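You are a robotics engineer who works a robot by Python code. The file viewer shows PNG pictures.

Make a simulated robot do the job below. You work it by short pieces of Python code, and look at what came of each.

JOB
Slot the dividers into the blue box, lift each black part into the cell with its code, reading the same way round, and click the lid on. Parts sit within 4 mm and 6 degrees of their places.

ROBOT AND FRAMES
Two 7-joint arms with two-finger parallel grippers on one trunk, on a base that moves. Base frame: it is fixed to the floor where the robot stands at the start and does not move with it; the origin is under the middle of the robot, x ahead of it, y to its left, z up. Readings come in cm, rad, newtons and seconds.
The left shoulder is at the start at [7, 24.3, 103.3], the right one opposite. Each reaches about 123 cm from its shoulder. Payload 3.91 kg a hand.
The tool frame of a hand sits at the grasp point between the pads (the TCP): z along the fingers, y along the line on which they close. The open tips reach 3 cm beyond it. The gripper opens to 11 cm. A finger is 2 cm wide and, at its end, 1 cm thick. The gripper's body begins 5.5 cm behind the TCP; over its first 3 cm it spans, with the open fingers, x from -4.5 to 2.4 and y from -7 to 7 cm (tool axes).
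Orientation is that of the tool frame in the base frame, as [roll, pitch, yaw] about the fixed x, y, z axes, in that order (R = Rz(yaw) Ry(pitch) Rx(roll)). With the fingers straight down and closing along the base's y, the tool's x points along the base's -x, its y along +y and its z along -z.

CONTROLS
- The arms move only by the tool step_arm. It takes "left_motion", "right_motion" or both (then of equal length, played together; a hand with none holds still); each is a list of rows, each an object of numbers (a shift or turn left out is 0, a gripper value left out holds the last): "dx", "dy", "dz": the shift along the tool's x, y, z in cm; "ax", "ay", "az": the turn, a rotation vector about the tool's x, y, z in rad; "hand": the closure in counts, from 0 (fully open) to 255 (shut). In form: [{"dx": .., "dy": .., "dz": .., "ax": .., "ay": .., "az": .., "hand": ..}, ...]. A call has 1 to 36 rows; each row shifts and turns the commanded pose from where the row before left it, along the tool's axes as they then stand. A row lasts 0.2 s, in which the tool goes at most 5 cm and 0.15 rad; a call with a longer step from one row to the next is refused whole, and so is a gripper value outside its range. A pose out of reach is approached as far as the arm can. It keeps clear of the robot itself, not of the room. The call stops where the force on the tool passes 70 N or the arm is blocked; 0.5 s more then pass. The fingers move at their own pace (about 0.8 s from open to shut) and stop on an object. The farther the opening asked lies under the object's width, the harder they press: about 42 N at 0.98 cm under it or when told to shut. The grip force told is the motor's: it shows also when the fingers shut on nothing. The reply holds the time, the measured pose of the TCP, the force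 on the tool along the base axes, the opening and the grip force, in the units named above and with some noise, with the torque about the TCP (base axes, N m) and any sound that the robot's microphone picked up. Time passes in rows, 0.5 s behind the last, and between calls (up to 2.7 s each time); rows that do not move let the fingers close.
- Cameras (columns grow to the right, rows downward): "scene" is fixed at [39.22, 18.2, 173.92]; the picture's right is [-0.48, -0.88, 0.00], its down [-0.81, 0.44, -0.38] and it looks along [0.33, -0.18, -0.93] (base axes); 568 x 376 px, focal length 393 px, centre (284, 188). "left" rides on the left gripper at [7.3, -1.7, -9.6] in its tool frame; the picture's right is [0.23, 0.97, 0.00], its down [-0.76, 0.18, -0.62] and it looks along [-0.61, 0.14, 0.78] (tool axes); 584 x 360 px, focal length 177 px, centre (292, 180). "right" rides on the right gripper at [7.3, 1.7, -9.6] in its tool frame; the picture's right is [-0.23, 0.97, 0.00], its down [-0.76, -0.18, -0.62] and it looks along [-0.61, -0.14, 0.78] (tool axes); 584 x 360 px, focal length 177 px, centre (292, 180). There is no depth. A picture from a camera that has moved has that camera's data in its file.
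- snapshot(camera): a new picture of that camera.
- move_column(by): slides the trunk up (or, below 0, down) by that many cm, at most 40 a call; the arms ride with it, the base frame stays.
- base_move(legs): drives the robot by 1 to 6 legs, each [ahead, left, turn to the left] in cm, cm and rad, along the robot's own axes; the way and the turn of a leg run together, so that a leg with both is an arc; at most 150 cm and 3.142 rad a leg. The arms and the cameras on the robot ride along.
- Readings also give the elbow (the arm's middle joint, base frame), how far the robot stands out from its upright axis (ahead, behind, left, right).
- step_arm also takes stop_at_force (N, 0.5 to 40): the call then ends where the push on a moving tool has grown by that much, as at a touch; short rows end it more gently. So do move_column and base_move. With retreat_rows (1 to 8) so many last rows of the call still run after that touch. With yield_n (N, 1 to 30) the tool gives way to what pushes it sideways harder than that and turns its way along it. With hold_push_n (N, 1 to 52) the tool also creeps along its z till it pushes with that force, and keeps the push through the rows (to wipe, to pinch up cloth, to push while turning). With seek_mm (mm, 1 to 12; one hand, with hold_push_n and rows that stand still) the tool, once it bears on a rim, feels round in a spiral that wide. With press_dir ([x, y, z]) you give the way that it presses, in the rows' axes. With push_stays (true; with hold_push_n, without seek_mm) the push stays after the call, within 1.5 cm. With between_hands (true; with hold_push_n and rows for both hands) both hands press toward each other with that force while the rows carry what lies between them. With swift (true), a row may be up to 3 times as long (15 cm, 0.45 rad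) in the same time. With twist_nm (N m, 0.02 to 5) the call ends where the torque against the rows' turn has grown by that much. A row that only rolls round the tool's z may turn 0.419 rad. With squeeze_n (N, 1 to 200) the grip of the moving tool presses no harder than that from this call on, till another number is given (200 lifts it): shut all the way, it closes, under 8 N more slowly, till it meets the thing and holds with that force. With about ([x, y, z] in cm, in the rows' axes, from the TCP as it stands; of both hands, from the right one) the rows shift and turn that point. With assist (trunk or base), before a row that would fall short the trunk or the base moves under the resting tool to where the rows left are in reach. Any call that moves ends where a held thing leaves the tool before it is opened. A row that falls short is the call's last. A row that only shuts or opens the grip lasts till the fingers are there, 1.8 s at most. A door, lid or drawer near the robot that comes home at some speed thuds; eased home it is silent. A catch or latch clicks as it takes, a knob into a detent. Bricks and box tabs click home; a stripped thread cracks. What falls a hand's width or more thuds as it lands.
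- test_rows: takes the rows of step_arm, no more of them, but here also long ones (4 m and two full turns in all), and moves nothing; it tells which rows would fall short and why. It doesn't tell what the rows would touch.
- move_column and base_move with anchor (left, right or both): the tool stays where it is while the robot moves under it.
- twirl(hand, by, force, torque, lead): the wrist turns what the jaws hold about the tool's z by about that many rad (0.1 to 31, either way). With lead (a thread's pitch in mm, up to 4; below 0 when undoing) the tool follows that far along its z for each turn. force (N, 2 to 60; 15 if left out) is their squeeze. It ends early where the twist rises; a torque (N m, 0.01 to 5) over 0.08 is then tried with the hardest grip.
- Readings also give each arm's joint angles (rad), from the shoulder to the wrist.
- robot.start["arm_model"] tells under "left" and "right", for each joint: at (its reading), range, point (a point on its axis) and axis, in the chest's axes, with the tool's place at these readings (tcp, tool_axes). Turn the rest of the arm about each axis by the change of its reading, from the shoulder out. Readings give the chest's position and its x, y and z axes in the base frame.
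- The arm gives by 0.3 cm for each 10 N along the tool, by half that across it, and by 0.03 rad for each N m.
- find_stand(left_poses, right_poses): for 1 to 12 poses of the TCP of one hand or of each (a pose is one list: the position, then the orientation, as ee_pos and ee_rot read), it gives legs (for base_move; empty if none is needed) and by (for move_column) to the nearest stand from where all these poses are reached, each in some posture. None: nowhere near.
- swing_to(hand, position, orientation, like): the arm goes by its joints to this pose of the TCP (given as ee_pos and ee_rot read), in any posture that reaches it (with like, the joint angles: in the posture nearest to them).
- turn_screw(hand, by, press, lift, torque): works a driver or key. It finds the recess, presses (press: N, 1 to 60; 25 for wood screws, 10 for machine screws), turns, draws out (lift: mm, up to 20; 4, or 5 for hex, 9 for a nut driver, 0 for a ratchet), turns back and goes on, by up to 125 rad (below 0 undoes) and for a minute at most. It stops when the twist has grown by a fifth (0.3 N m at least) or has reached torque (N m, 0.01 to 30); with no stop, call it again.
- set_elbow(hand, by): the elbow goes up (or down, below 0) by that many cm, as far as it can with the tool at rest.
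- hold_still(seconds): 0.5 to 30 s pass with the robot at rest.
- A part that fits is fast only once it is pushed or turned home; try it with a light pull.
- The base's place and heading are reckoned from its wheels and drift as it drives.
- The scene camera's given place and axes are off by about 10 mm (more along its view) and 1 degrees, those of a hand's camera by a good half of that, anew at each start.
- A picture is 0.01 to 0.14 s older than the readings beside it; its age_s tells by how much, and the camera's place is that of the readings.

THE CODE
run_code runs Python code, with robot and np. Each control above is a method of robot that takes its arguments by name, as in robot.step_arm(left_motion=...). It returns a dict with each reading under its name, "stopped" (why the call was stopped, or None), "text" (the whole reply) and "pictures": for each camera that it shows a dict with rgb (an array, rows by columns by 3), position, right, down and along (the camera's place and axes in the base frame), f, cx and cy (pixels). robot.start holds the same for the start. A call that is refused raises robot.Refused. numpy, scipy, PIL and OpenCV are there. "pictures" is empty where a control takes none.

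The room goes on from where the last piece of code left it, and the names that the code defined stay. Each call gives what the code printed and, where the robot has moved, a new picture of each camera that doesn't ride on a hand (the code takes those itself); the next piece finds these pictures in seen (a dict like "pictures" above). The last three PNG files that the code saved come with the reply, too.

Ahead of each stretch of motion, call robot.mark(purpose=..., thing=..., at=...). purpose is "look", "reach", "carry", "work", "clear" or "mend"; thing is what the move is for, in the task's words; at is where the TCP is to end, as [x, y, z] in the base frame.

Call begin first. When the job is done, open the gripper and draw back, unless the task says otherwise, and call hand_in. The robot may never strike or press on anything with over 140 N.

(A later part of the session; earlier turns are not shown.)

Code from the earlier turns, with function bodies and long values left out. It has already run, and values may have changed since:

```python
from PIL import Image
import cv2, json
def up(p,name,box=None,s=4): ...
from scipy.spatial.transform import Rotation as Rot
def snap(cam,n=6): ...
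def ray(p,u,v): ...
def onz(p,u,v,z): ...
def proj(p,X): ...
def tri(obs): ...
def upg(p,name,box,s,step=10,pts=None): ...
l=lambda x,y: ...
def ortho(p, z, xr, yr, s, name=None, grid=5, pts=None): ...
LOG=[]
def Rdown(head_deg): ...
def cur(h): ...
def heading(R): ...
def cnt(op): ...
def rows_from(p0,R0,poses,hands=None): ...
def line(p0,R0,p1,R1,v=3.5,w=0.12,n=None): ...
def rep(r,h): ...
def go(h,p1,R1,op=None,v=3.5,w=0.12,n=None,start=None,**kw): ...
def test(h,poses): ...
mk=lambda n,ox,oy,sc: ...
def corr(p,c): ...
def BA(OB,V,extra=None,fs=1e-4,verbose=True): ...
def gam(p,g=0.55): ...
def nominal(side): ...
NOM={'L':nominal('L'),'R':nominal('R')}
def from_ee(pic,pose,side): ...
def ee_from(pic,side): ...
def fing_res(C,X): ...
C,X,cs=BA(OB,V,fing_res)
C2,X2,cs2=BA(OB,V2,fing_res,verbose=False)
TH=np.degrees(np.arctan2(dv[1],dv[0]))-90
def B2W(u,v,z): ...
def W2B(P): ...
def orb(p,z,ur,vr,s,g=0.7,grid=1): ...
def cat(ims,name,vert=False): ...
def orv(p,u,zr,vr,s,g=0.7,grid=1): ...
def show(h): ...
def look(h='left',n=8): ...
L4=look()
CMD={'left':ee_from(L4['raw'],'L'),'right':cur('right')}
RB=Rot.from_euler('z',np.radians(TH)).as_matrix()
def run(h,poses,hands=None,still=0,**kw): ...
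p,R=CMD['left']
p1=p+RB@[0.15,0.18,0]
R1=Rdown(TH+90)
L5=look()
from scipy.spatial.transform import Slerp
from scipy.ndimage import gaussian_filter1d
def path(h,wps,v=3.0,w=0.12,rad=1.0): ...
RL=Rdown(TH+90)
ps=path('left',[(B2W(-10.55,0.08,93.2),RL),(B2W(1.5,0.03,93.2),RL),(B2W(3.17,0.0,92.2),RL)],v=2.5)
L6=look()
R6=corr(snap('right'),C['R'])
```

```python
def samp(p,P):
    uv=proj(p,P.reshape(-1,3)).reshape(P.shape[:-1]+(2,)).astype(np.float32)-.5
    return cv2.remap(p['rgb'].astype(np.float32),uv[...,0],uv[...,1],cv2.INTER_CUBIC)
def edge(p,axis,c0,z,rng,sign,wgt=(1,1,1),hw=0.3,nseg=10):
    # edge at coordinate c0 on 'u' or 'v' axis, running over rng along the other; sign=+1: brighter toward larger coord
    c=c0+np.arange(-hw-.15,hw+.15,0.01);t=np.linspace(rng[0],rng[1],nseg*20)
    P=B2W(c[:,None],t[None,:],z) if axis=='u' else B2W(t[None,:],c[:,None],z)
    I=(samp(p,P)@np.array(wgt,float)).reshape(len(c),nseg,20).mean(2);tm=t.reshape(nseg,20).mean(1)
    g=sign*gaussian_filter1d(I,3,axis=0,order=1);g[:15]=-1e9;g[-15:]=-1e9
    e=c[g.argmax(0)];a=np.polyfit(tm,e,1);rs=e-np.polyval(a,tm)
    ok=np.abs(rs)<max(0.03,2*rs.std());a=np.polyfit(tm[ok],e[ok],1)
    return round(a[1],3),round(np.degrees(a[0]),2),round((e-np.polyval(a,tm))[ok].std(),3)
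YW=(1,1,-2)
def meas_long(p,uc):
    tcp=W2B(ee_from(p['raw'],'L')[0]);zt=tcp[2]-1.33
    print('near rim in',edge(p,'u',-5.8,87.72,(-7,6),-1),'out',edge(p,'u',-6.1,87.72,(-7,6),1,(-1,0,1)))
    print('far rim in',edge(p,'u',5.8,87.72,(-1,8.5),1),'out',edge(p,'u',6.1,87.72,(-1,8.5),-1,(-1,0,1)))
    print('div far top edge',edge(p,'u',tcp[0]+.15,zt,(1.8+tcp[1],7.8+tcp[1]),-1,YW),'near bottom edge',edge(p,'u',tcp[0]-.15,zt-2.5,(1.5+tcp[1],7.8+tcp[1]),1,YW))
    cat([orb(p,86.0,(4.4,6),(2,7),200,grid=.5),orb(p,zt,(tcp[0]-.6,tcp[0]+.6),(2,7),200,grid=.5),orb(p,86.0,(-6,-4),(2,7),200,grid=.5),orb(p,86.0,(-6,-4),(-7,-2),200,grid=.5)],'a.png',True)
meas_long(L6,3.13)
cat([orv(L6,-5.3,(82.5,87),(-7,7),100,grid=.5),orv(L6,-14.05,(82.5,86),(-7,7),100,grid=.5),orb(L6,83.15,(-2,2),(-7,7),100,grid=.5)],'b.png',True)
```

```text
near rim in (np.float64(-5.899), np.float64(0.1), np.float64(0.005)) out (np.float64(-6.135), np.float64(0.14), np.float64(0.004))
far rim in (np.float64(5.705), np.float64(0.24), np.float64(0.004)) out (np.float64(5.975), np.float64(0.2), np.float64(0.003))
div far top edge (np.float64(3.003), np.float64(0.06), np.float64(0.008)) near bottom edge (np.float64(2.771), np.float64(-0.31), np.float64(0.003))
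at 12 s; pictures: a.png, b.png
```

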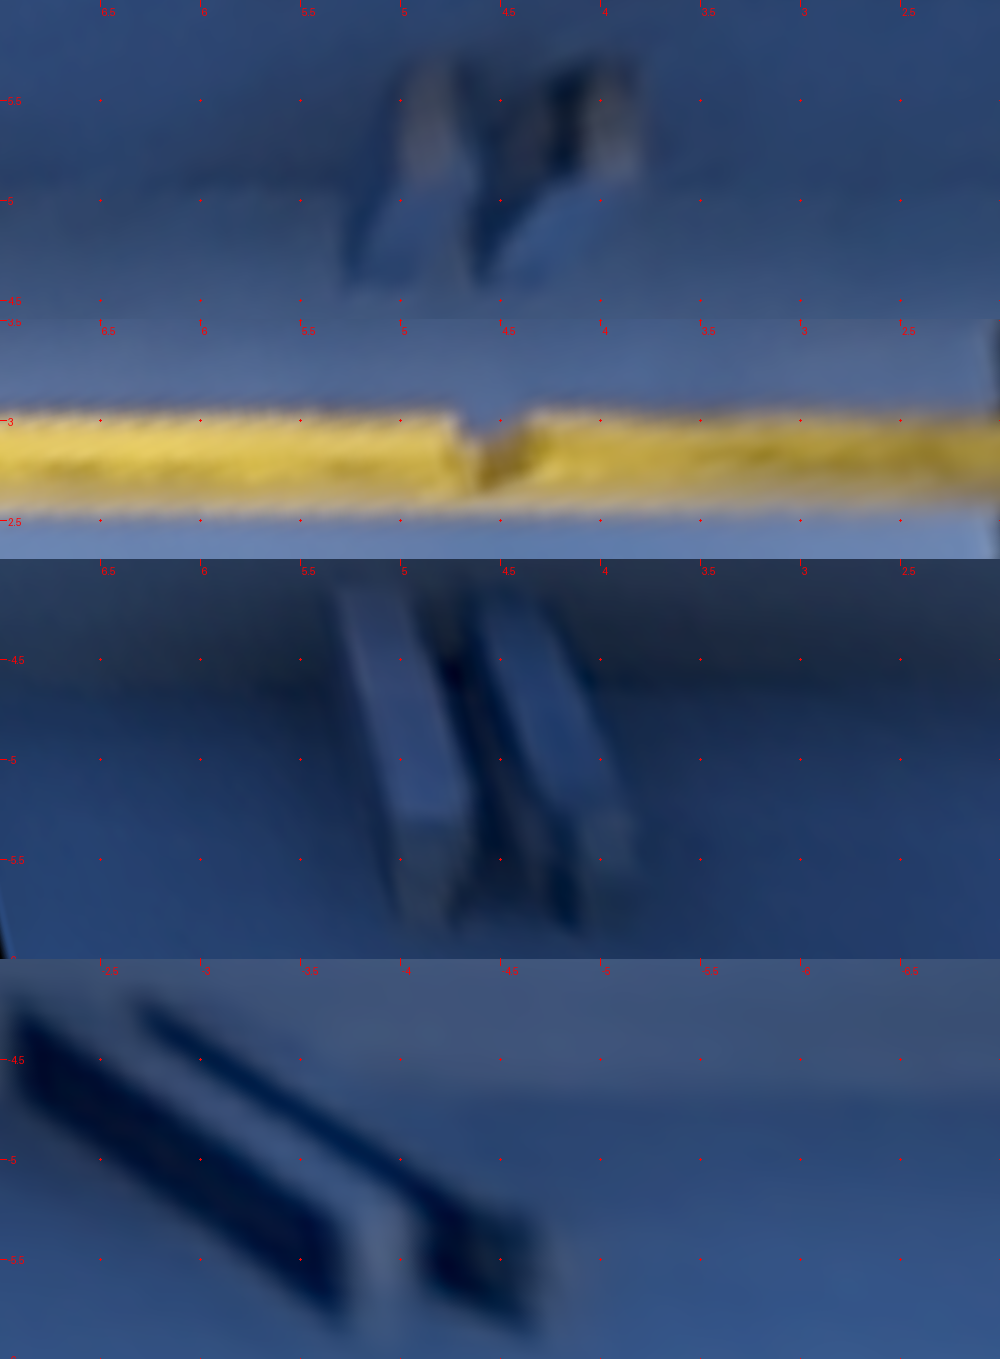

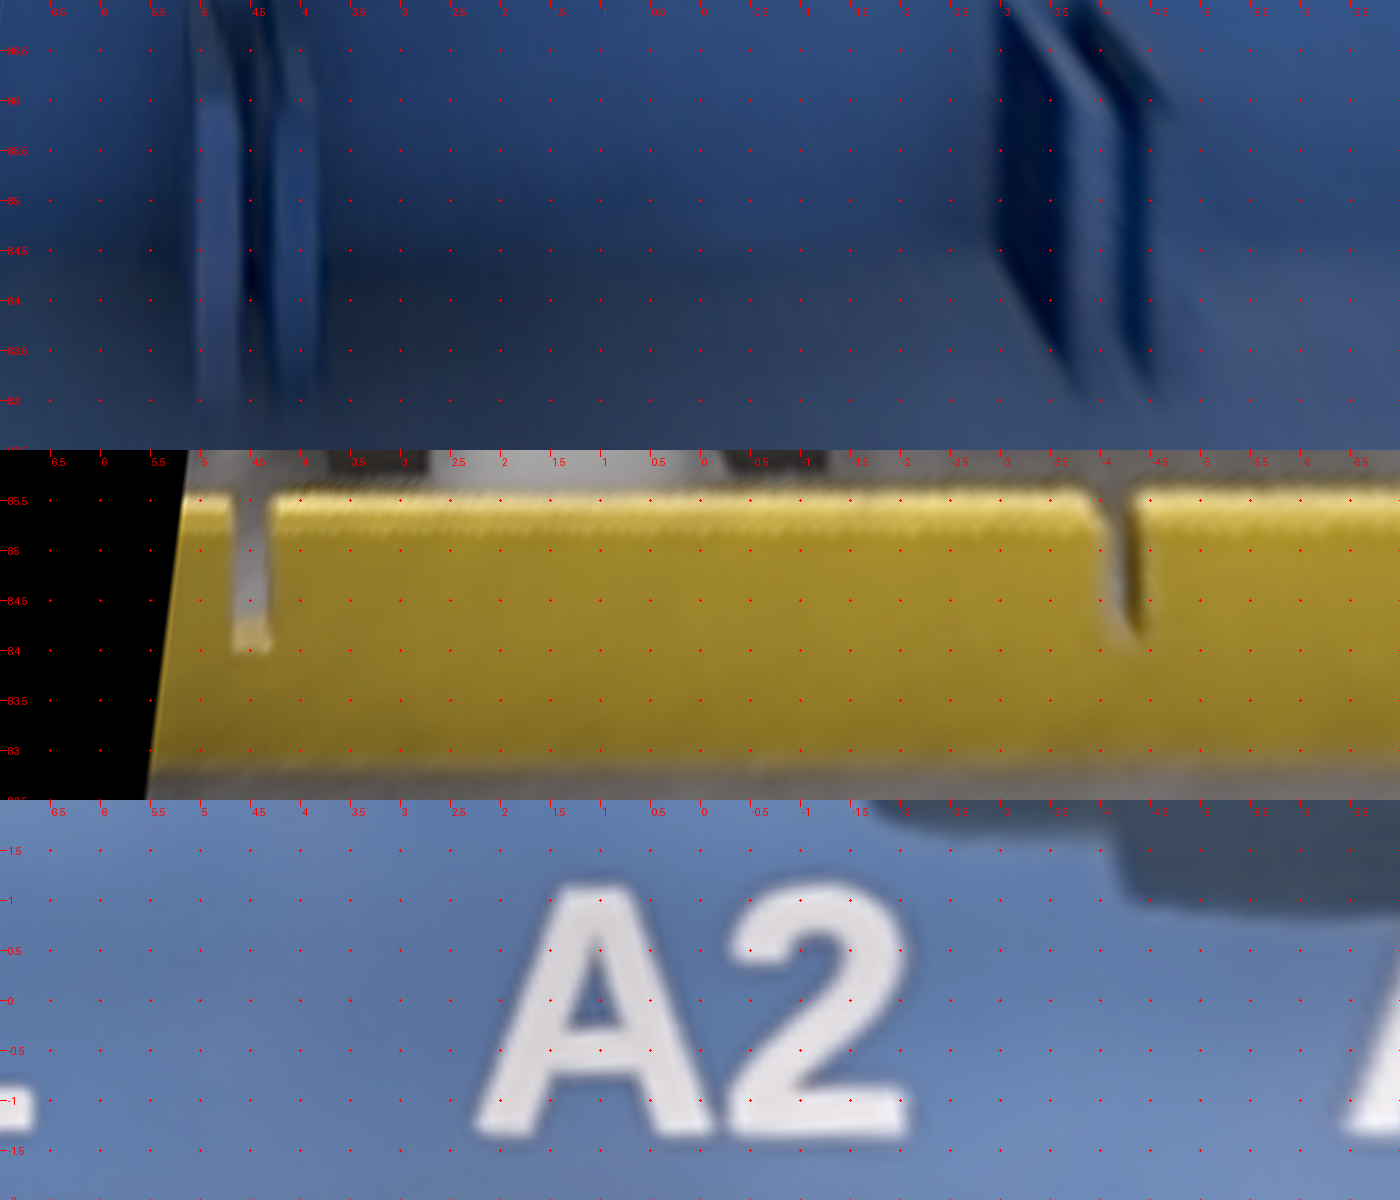

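```python
def nudge(h,du=0,dv=0,dz=0,dh=0,n=2,still=2,hand=None,lead=None,**kw):
    p,R=CMD[h];ps=[]
    for i in range(1,n+1):
        k=i/n; m=k if lead is None else min(1,i/lead)
        ps.append((p+RB@[du*m,dv*m,dz*k],Rot.from_euler('z',np.radians(dh*m)).as_matrix()@R))
    return run(h,ps,None if hand is None else [hand]*n,still=still,**kw)
def meas_long(p,ut,draw=True):
    tcp=W2B(ee_from(p['raw'],'L')[0]);zt=tcp[2]-GD
    nr=(-7,6) if ut>0 else (1,7); fr=(1,8) if ut>0 else (-6,8)
    e=[edge(p,'u',-5.8,87.72,nr,-1),edge(p,'u',-6.05,87.72,nr,1,(-1,0,1)),edge(p,'u',5.8,87.72,fr,1),edge(p,'u',6.05,87.72,fr,-1,(-1,0,1))]
    d=[edge(p,'u',tcp[0]+.13,zt,(1.8+tcp[1],7.8+tcp[1]),-1,YW),edge(p,'u',tcp[0]-.13,zt-2.5,(1.5+tcp[1],7.8+tcp[1]),1,YW)]
    e=np.array(e);d=np.array(d);print(e.tolist(),d.tolist())
    at=lambda a:np.mean(a[:,0]+4.5*np.radians(a[:,1]))
    print('div u rel box at v=4.5: %.3f  need du %.3f; box slope %.2f div slope %.2f need dh %.2f'%(at(d)-at(e),ut-(at(d)-at(e)),e[:,1].mean(),d[:,1].mean(),d[:,1].mean()-e[:,1].mean()))
    cat([orb(p,86.0,(4.4,6),(2,7),200,grid=.5),orb(p,zt,(tcp[0]-.6,tcp[0]+.6),(2,7),200,grid=.5),orb(p,86.0,(-6,-4),(2,7),200,grid=.5)],'a.png',True)
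GD=1.33
r=nudge('left',0.15,-0.11,-0.4,-0.3)
L7=look();meas_long(L7,3.13)
```

```text
left t 13.1 pos [78.22 14.47 91.81] head 97.69 z [ 0.0017 -0.0008 -1.    ] F [0.5, 0.1, 0.9] T [-0.02, -0.02, 0.01] open 0.19 grip 42.2 stopped None
{'left_mean force': [0.04, -0.33, -0.84], 'right_mean force': [-0.01, -0.15, -0.59], "left joints allow a turn about the tool's z of": [2.618, -3.316]}
  cmd [ 3.32 -0.11 91.8 ] head 89.70 [ 0.  0. -1.]
  box frame [ 3.15  0.06 91.81] head 90.19 z [ 0.0016 -0.001  -1.    ]
  cam-implied [ 3.21  0.09 91.87] head 90.14 z [ 0.0031 -0.0002 -1.    ]
[[-5.871, 0.12, 0.003], [-6.108, 0.22, 0.005], [5.829, 0.3, 0.003], [6.112, 0.14, 0.004]] [[3.31, 0.01, 0.009], [3.069, -0.3, 0.003]]
div u rel box at v=4.5: 3.172  need du -0.042; box slope 0.19 div slope -0.14 need dh -0.34
at 13 s; pictures: scene, a.png
```

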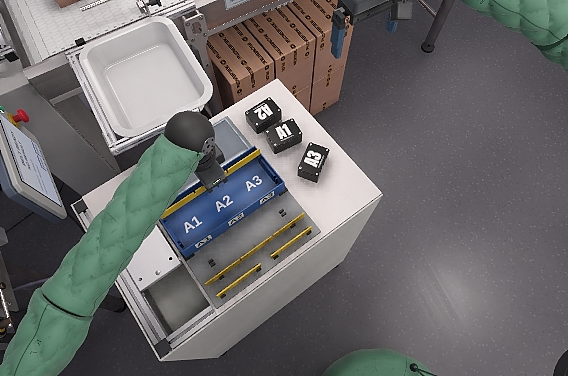

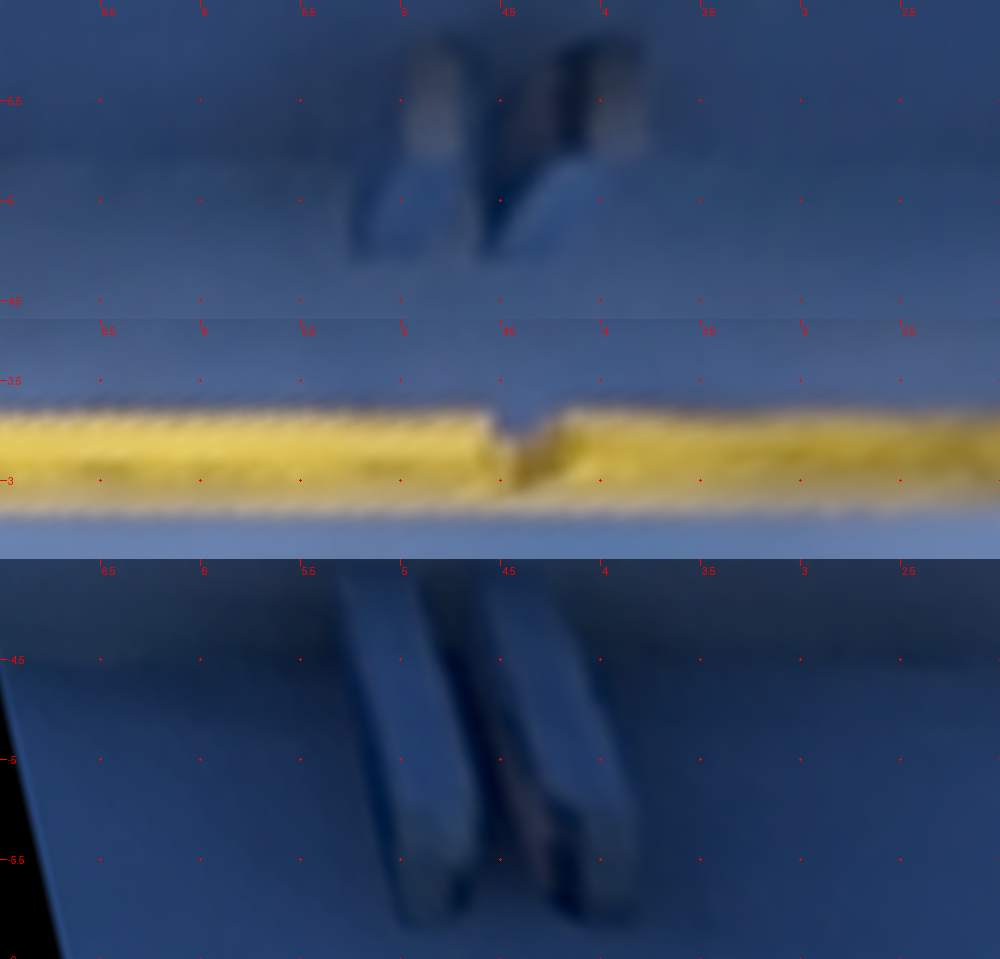

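```python
C=C2
def look(h='left',n=8):
    side=h[0].upper();pic=from_ee(snap(h,n),cur(h),side)
    q=corr(pic,C[side]);q['raw']=pic;q['pose']=cur(h);return q
r=nudge('left',-0.04,0.02,-1.6,-0.35,n=10,lead=2,stop_at_force=3)
L8=look();meas_long(L8,3.13)
R8=corr(snap('right'),C['R']);upg(R8,'r.png',(370,0,584,140),6,20)
```

```text
left t 14.6 pos [78.33 14.38 91.52] head 97.17 z [ 0.0017 -0.0008 -1.    ] F [0.2, -0.1, 0.2] T [0.01, 0.0, 0.0] open 0.19 grip 41.8 stopped stopped in row 5 (left hand): the force on the tool changed by as much as was asked; the commanded pose now lies on the row's line, as far along as the tool got
{"left joints allow a turn about the tool's z of": [2.618, -3.316], 'stopped in row 5 (left hand)': "the force on the tool changed by as much as was asked; the commanded pose now lies on the row's line, as far along as the tool got"}
  cmd [ 3.25 -0.04 91.52] head 89.68 [ 0.0016 -0.001  -1.    ]
  box frame [ 3.25 -0.04 91.52] head 89.68 z [ 0.0016 -0.001  -1.    ]
[[-5.83, 0.12, 0.003], [-6.065, 0.12, 0.006], [5.904, 0.23, 0.003], [6.181, 0.15, 0.003]] [[3.335, 0.44, 0.006], [3.093, 0.15, 0.004]]
div u rel box at v=4.5: 3.177  need du -0.047; box slope 0.15 div slope 0.29 need dh 0.14
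at 15 s; pictures: scene, a.png, r.png
```

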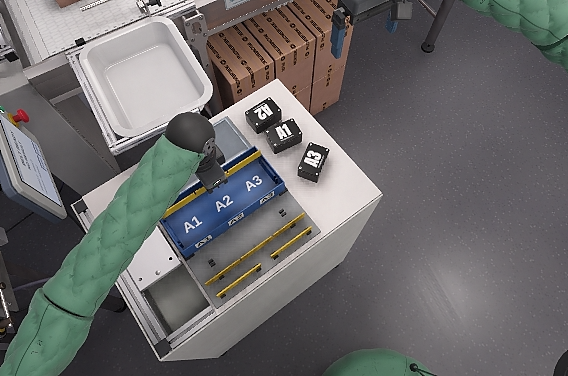

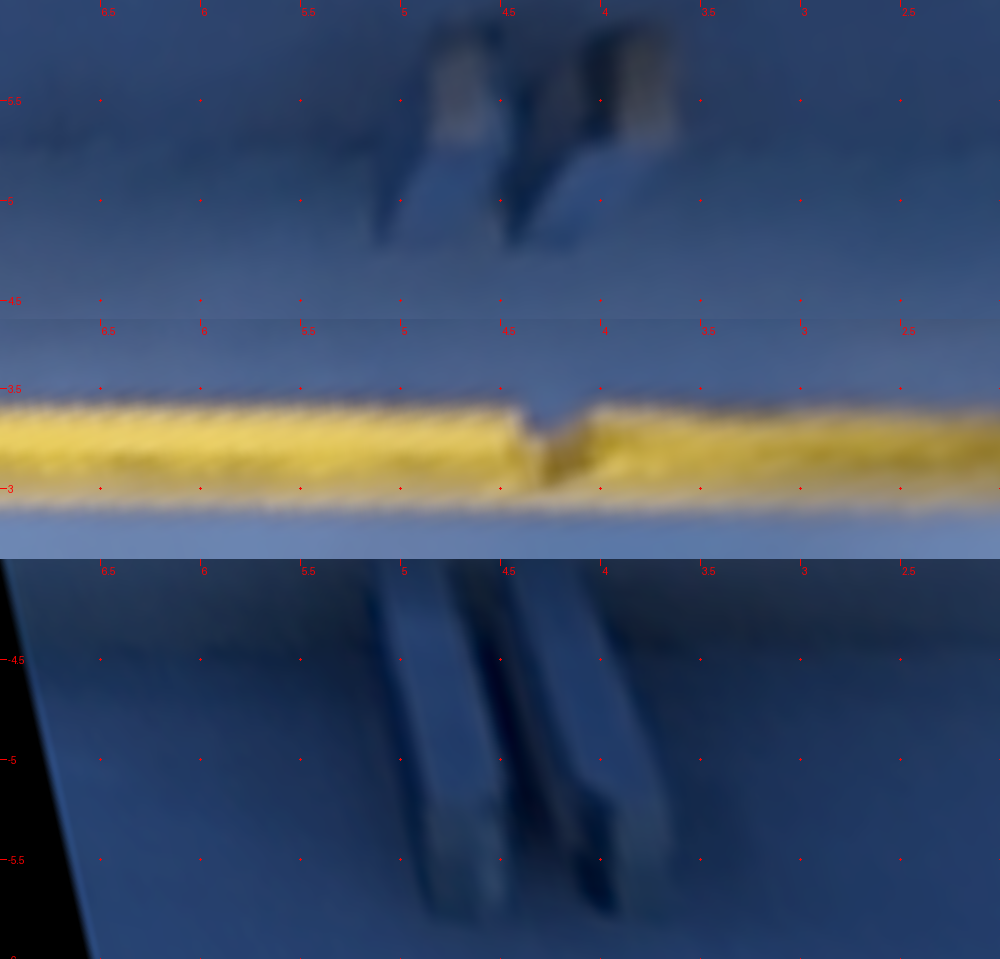

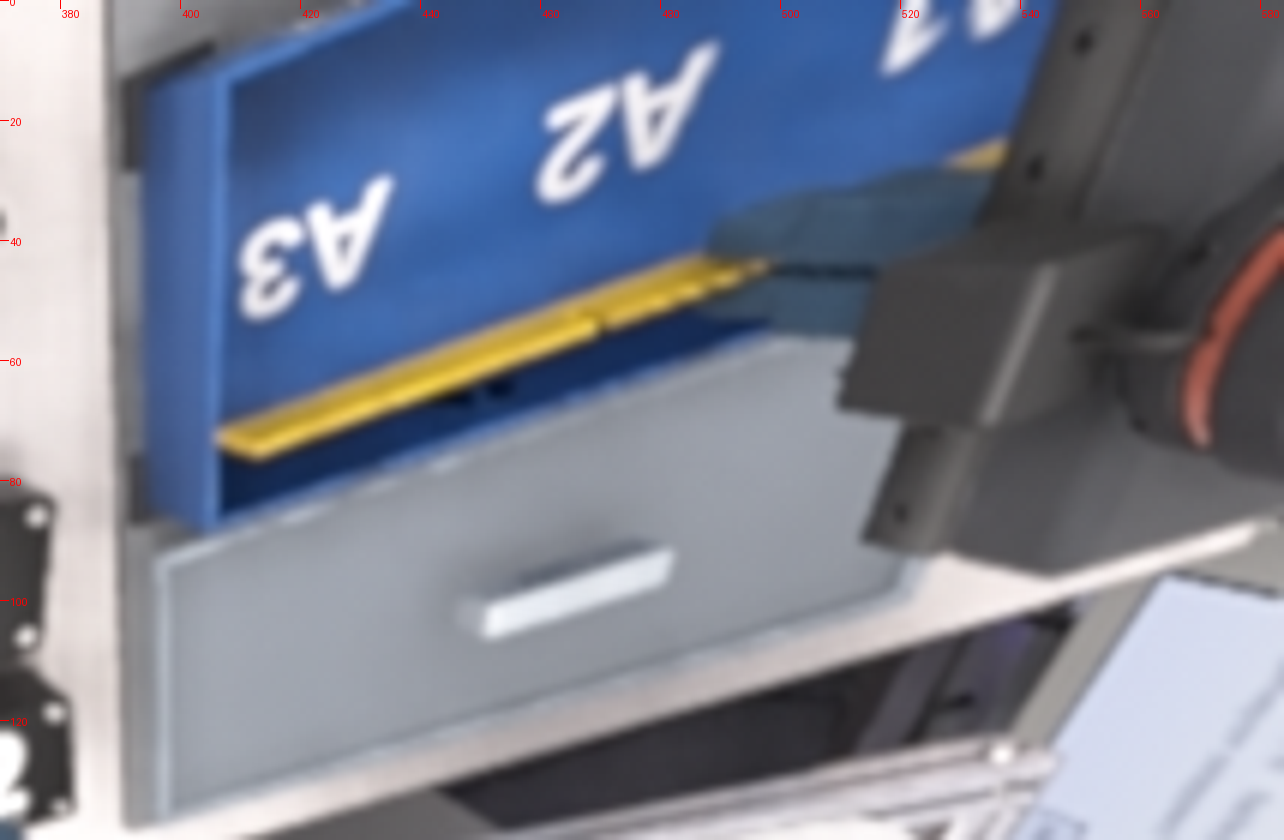

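```python
def crop(p,box,s):
    im=Image.fromarray(p['rgb']).crop(box);return im.resize((im.width*s,im.height*s),Image.BICUBIC)
cat([crop(p,(285,70,320,160),10) for p in (L5,L6,L7,L8)],'a.png')
def tsamp(p,xs,y,z):
    cam=corr(dict(NOM['L'],rgb=p['rgb']),C['L']);P=np.stack(np.broadcast_arrays(xs[None,:],np.atleast_1d(y)[:,None],z),-1);return samp(cam,P)
xs=np.arange(3.6,5.0,.01)
for p in (L5,L6,L7,L8):
    I=(tsamp(p,xs,np.linspace(0.03,0.1,5),1.33)@np.array([1,1,-2.])).mean(0);w=np.clip(np.median(I)*0.9-I,0,None);print((w*xs).sum()/w.sum())
S8=corr(snap('scene',16),C['S'])
cat([orb(S8,87.72,(1,6),(-15,-10),120,grid=.5),orb(S8,87.72,(1,6),(10,15),120,grid=.5)],'b.png')
cat([orb(R8,87.72,(1,6),(-15,-10),120,grid=.5),orb(R6,88.45,(1,6),(-15,-10),120,grid=.5)],'c.png')
print(LOG[-1]['text'])
```

```text
4.263079194272753
4.284802188110287
4.282697296483789
4.289497691298587
clock: 14.6
left_ee_pos: [78.33, 14.38, 91.52]
left_ee_rot: [3.14, 0.001, 1.696]
left_contact_force: [0.2, -0.1, 0.2]
left_torque: [0.01, 0.0, 0.0]
left_opening: 0.19
left_grasp_force: 41.8
left_joint angles: [1.613, 0.705, -1.471, 1.782, 1.618, -1.682, -0.365]
left_elbow: [50.68, 56.45, 105.0]
right_ee_pos: [78.02, -21.56, 117.96]
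right_ee_rot: [-3.139, -0.001, -3.141]
right_contact_force: [0.2, -1.4, -0.3]
right_torque: [-0.01, 0.02, 0.01]
right_opening: 11.01
right_grasp_force: 0.1
right_joint angles: [1.833, 0.707, -1.278, 1.602, -1.344, 2.014, -2.164]
right_elbow: [48.73, -56.9, 115.49]
left joints allow a turn about the tool's z of: [2.618, -3.316]
trunk travel left (down, up): [-47.7, 46.3]
robot x, y, heading: [0.05, -0.31, 0.002]
stands out: [84.5, 27.0, 64.9, 66.1]
chest position: [1.17, 0.03, 103.04]
chest axes: [[0.9999, 0.0, -0.0106], [0.0, 1.0, 0.0002], [0.0106, -0.0002, 0.9999]]
stopped in row 5 (left hand): the force on the tool changed by as much as was asked; the commanded pose now lies on the row's line, as far along as the tool got
at 15 s; pictures: a.png, b.png, c.png
```

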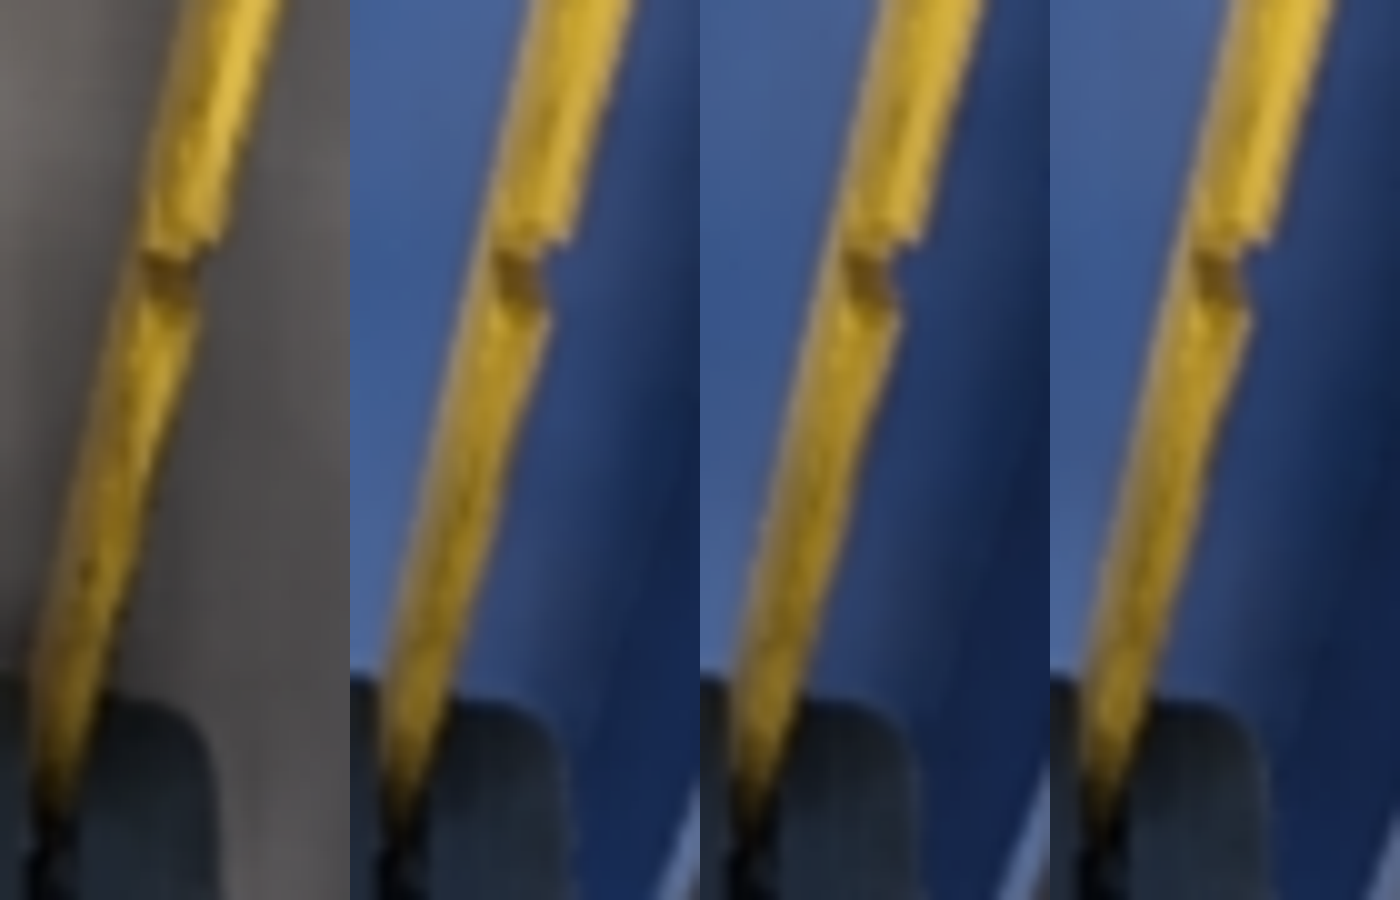

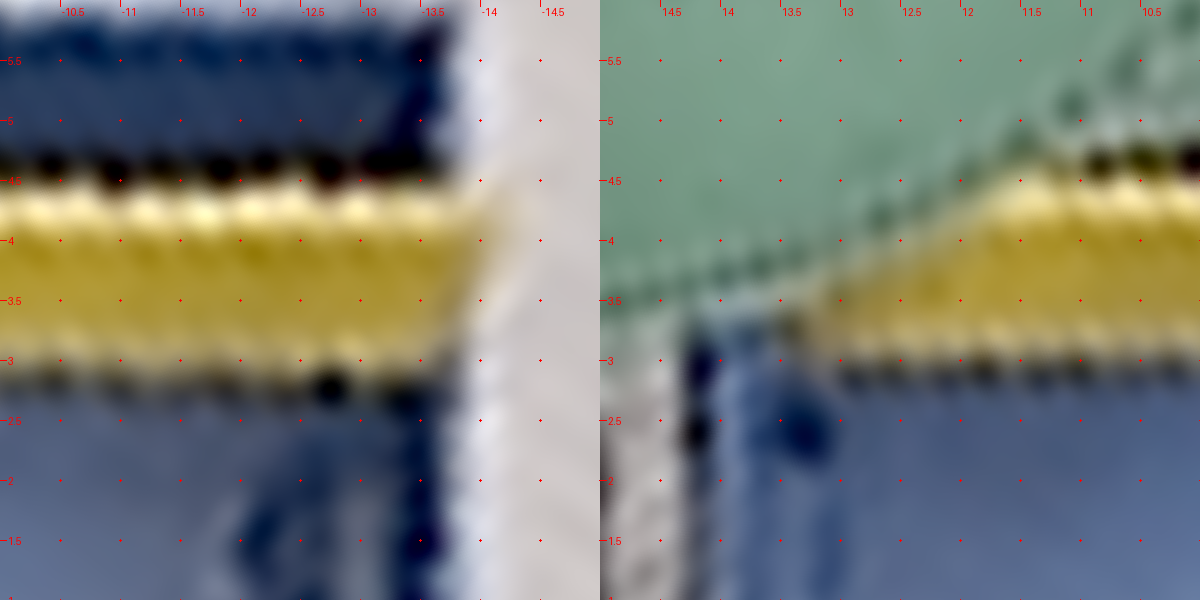

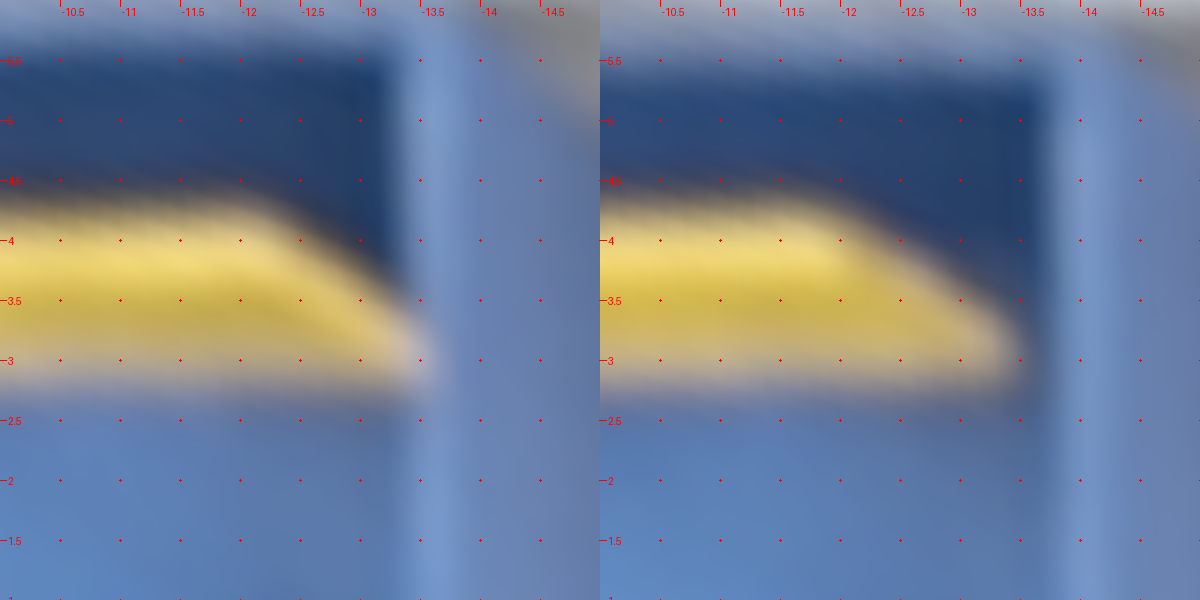

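```python
def seq(h,steps,still=2,hands=None,**kw):
    p,R=CMD[h];ps=[]
    for s_ in steps:
        p=p+RB@np.array(s_[:3],float)
        if len(s_)>3:R=Rot.from_euler('z',np.radians(s_[3])).as_matrix()@R
        ps.append((p,R))
    return run(h,ps,hands,still=still,**kw)
r=seq('left',[(-0.04,0.11,0.1),(0,0,0)]+[(0,0,-0.15)]*10,stop_at_force=3)
L9=look();meas_long(L9,3.13)
R9=corr(snap('right'),C['R']);cat([orb(R9,87.72,(1,6),(-15,-10),120,grid=.5)],'c.png')
```

```text
left t 17.7 pos [78.32 14.48 90.06] head 97.17 z [ 0.0017 -0.0008 -1.    ] F [-0.6, -1.3, -0.3] T [-0.01, -0.01, 0.01] open 0.19 grip 41.8 stopped None
{'left_mean force': [0.2, -1.06, -0.18], 'right_mean force': [0.0, 0.31, -0.18], "left joints allow a turn about the tool's z of": [2.618, -3.316]}
  cmd [ 3.21  0.07 90.12] head 89.68 [ 0.0016 -0.001  -1.    ]
  box frame [ 3.25  0.06 90.06] head 89.68 z [ 0.0016 -0.001  -1.    ]
[[-5.843, 0.06, 0.003], [-6.076, 0.13, 0.007], [5.869, 0.25, 0.003], [6.149, 0.12, 0.003]] [[3.343, 0.37, 0.006], [3.088, 0.22, 0.003]]
div u rel box at v=4.5: 3.203  need du -0.073; box slope 0.14 div slope 0.29 need dh 0.15
at 18 s; pictures: scene, a.png, c.png
```

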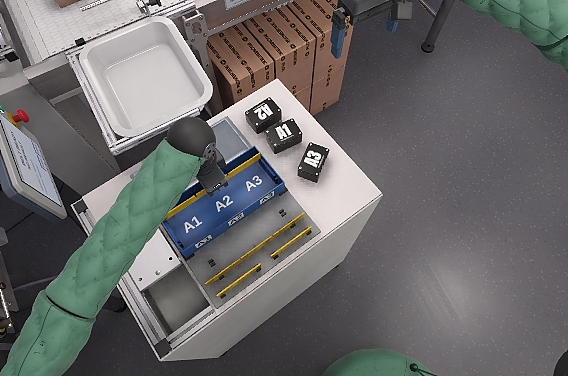

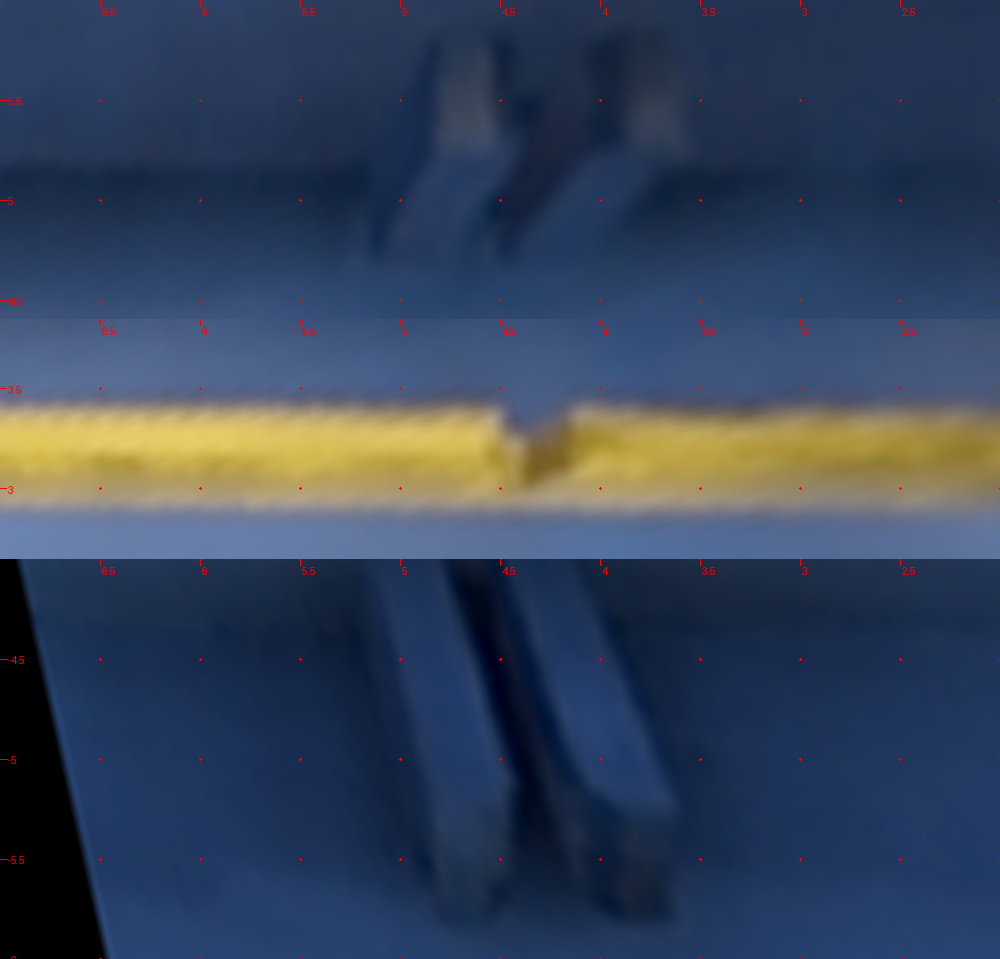

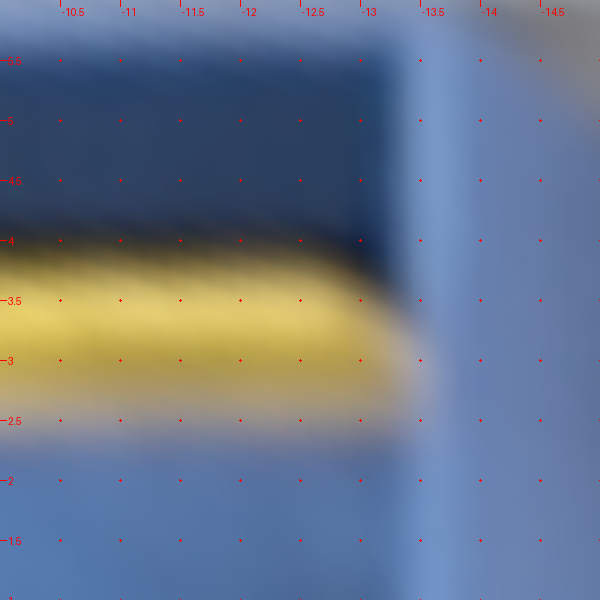

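```python
r=seq('left',[(-0.06,-0.02,-0.05)]+[(0,0,-0.15)]*5+[(0,0,-0.3)]*7+[(0,0,-0.12)]*5,stop_at_force=4)
L10=look();meas_long(L10,3.13)
R9=corr(snap('right'),C['R']);upg(R9,'r.png',(370,0,584,140),6,20)
```

```text
left t 21.5 pos [78.17 14.57 87.1 ] head 97.17 z [-0.    -0.003 -1.   ] F [0.4, -0.6, 1.3] T [0.01, 0.0, 0.01] open 0.19 grip 42.0 stopped stopped in row 17 (left hand): the force on the tool changed by as much as was asked; the commanded pose now lies on the row's line, as far along as the tool got
{"left joints allow a turn about the tool's z of": [2.618, -3.316], 'stopped in row 17 (left hand)': "the force on the tool changed by as much as was asked; the commanded pose now lies on the row's line, as far along as the tool got"}
  cmd [ 3.11  0.16 87.1 ] head 89.68 [-0.0004 -0.003  -1.    ]
  box frame [ 3.11  0.16 87.1 ] head 89.68 z [-0.0004 -0.003  -1.    ]
[[-5.931, 0.42, 0.019], [-6.154, 0.15, 0.014], [6.049, 0.21, 0.004], [6.022, 0.42, 0.007]] [[3.211, 0.18, 0.006], [2.955, -0.03, 0.003]]
div u rel box at v=4.5: 3.069  need du 0.061; box slope 0.30 div slope 0.07 need dh -0.22
at 22 s; pictures: scene, a.png, r.png
```

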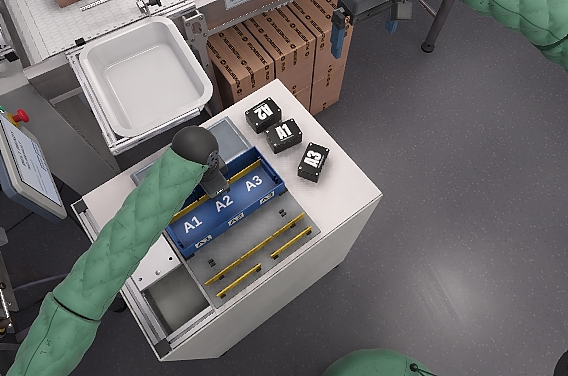

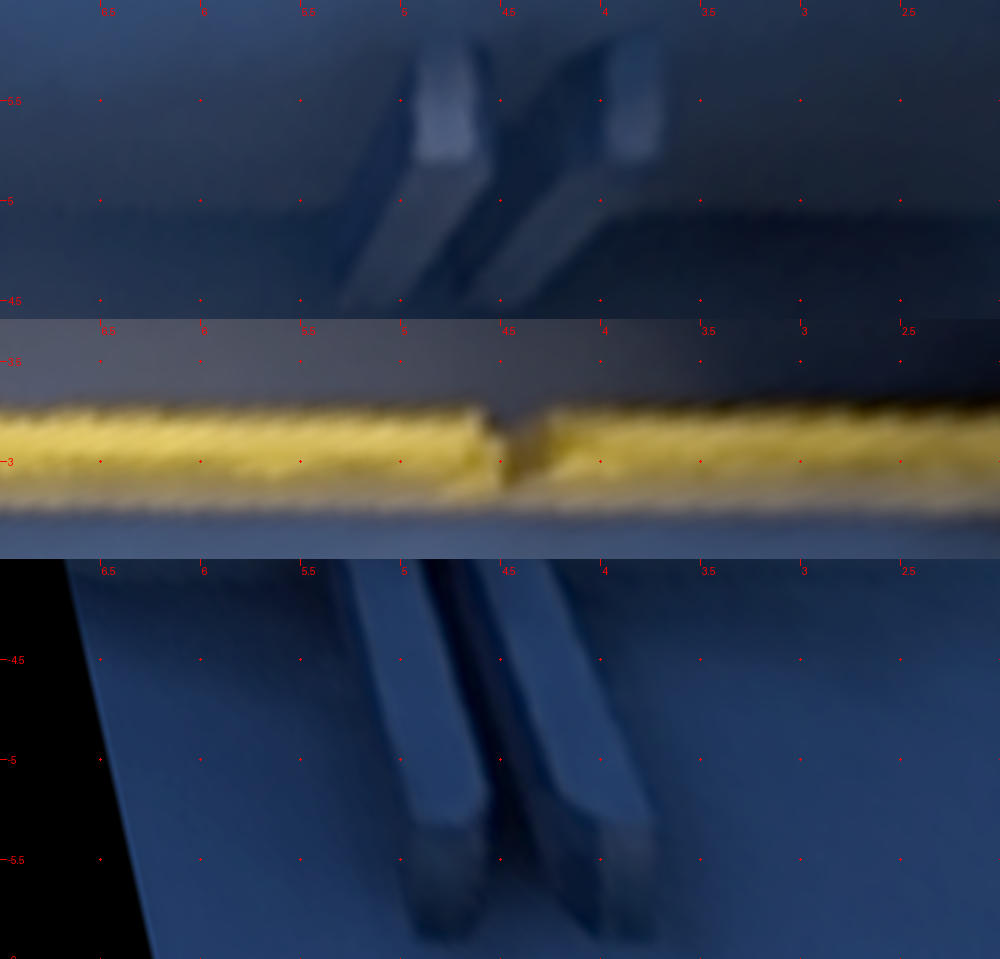

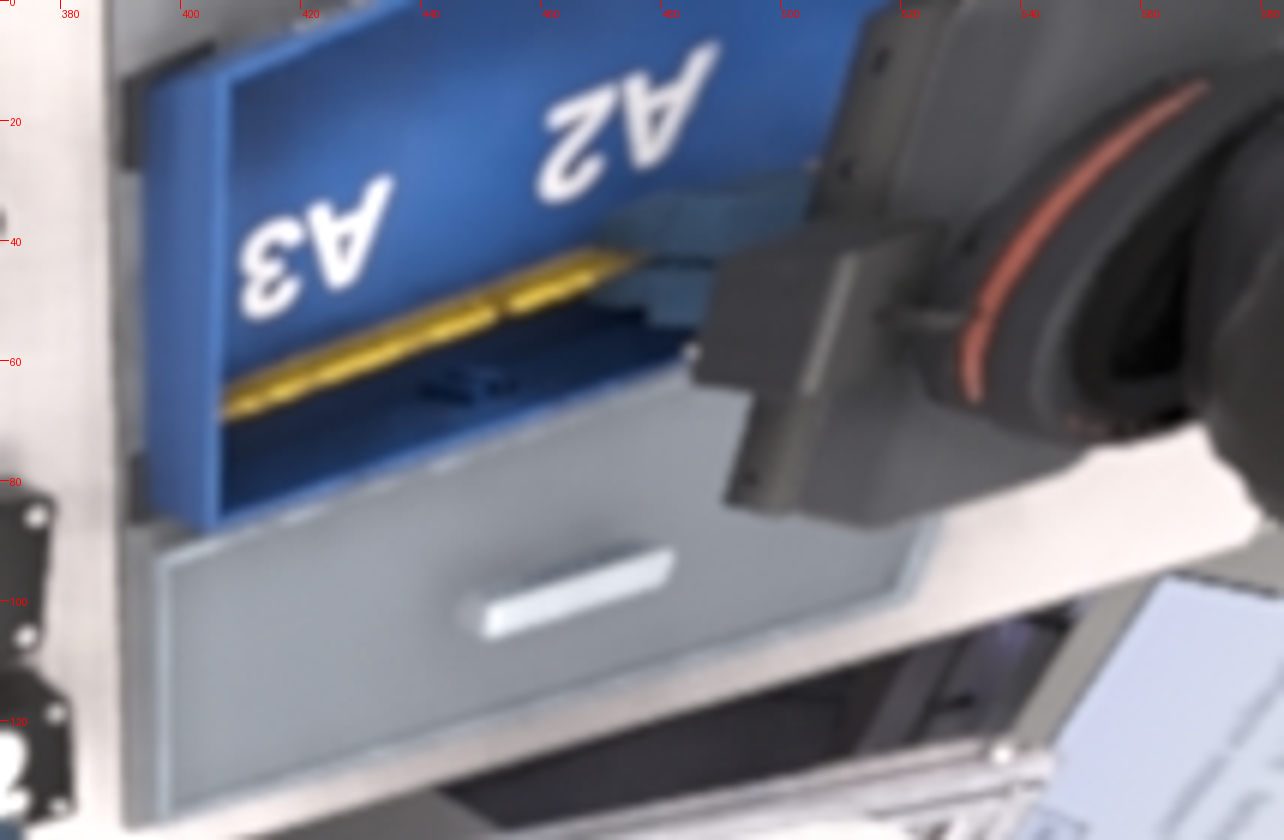

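```python
robot.mark(purpose='work',thing='long divider',at=[float(x) for x in B2W(3.13,0.1,87.0)])
r=seq('left',[(0,0,-0.12)]*3,still=2)
print(r['text'][-400:])
```

```text
left t 22.6 pos [78.16 14.56 87.09] head 97.17 z [ 0.002  -0.0028 -1.    ] F [0.1, -0.6, 8.3] T [0.05, 0.04, 0.03] open 0.19 grip 42.3 stopped None
{'left_mean force': [0.02, -0.77, 7.73], 'right_mean force': [0.04, -0.71, 0.44], "left joints allow a turn about the tool's z of": [2.618, -3.316]}
  cmd [ 3.11  0.16 86.74] head 89.68 [-0.0004 -0.003  -1.    ]
  box frame [ 3.1   0.16 87.09] head 89.68 z [ 0.0016 -0.003  -1.    ]
 angles: [1.831, 0.705, -1.278, 1.602, -1.344, 2.014, -2.166]
right_elbow: [48.73, -56.9, 115.49]
left joints allow a turn about the tool's z of: [2.618, -3.316]
trunk travel left (down, up): [-47.7, 46.3]
robot x, y, heading: [0.05, -0.31, 0.002]
stands out: [84.5, 27.0, 65.1, 66.0]
chest position: [1.07, -0.02, 103.15]
chest axes: [[1.0, 0.0, -0.0098], [0.0, 1.0, 0.0004], [0.0098, -0.0004, 1.0]]
at 23 s; pictures: scene
```

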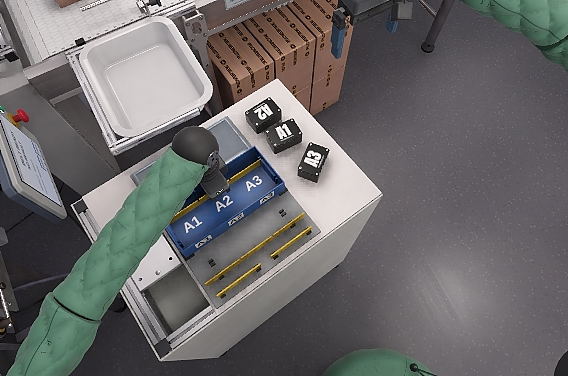

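```python
fl=lambda a:[float(x) for x in a]
robot.mark(purpose='clear',thing='long divider',at=fl(B2W(3.1,0.15,92.2)))
r=seq('left',[(0,0,0.3),(0,0,0),(0,0,0)],hands=[None,cnt(1.3),cnt(1.3)],still=0)
robot.mark(purpose='reach',thing='second long divider',at=fl(B2W(-14.2,0.13,86.65)))
RL=Rdown(TH+89.85)
ps=path('left',[(B2W(3.11,0.16,92.3),RL),(B2W(-14.25,0.13,92.3),RL),(B2W(-14.25,0.13,89.3),RL)],v=2.8)
r=run('left',ps,[None]*4+[cnt(1.7)]*(len(ps)-4),still=1)
L11=look();upg(gam(L11,.7),'l.png',(0,0,584,240),2.6,20)
cat([orb(L11,85.33,(-19,-9),(-9,9),80)],'a.png')
S11=corr(snap('scene',12),C['S']);R11=corr(snap('right'),C['R']);upg(R11,'r.png',(370,0,584,140),6,20)
```

```text
left t 23.5 pos [78.16 14.54 87.05] head 97.17 z [-0.0003 -0.001  -1.    ] F [1.1, 0.2, 0.5] T [0.02, -0.01, -0.02] open 1.3 grip 0.1 stopped None
{'left_mean force': [-0.38, -0.05, -0.35], 'right_mean force': [-0.26, -0.09, -0.16], "left joints allow a turn about the tool's z of": [2.618, -3.316]}
  cmd [ 3.11  0.16 87.04] head 89.68 [-0.0004 -0.003  -1.    ]
  box frame [ 3.1   0.14 87.05] head 89.68 z [-0.0004 -0.001  -1.    ]
left t 26.3 pos [60.87 12.37 89.07] head 97.17 z [-0.0003 -0.001  -1.    ] F [0.5, 0.4, 0.4] T [0.01, -0.02, -0.01] open 1.67 grip 0.1 stopped None
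{"left joints allow a turn about the tool's z of": [2.793, -2.967]}
  cmd [-14.25   0.13  89.3 ] head 89.85 [ 0.  0. -1.]
  box frame [-14.33   0.24  89.07] head 89.68 z [-0.0004 -0.001  -1.    ]
at 26 s; pictures: scene, l.png, a.png, r.png
```

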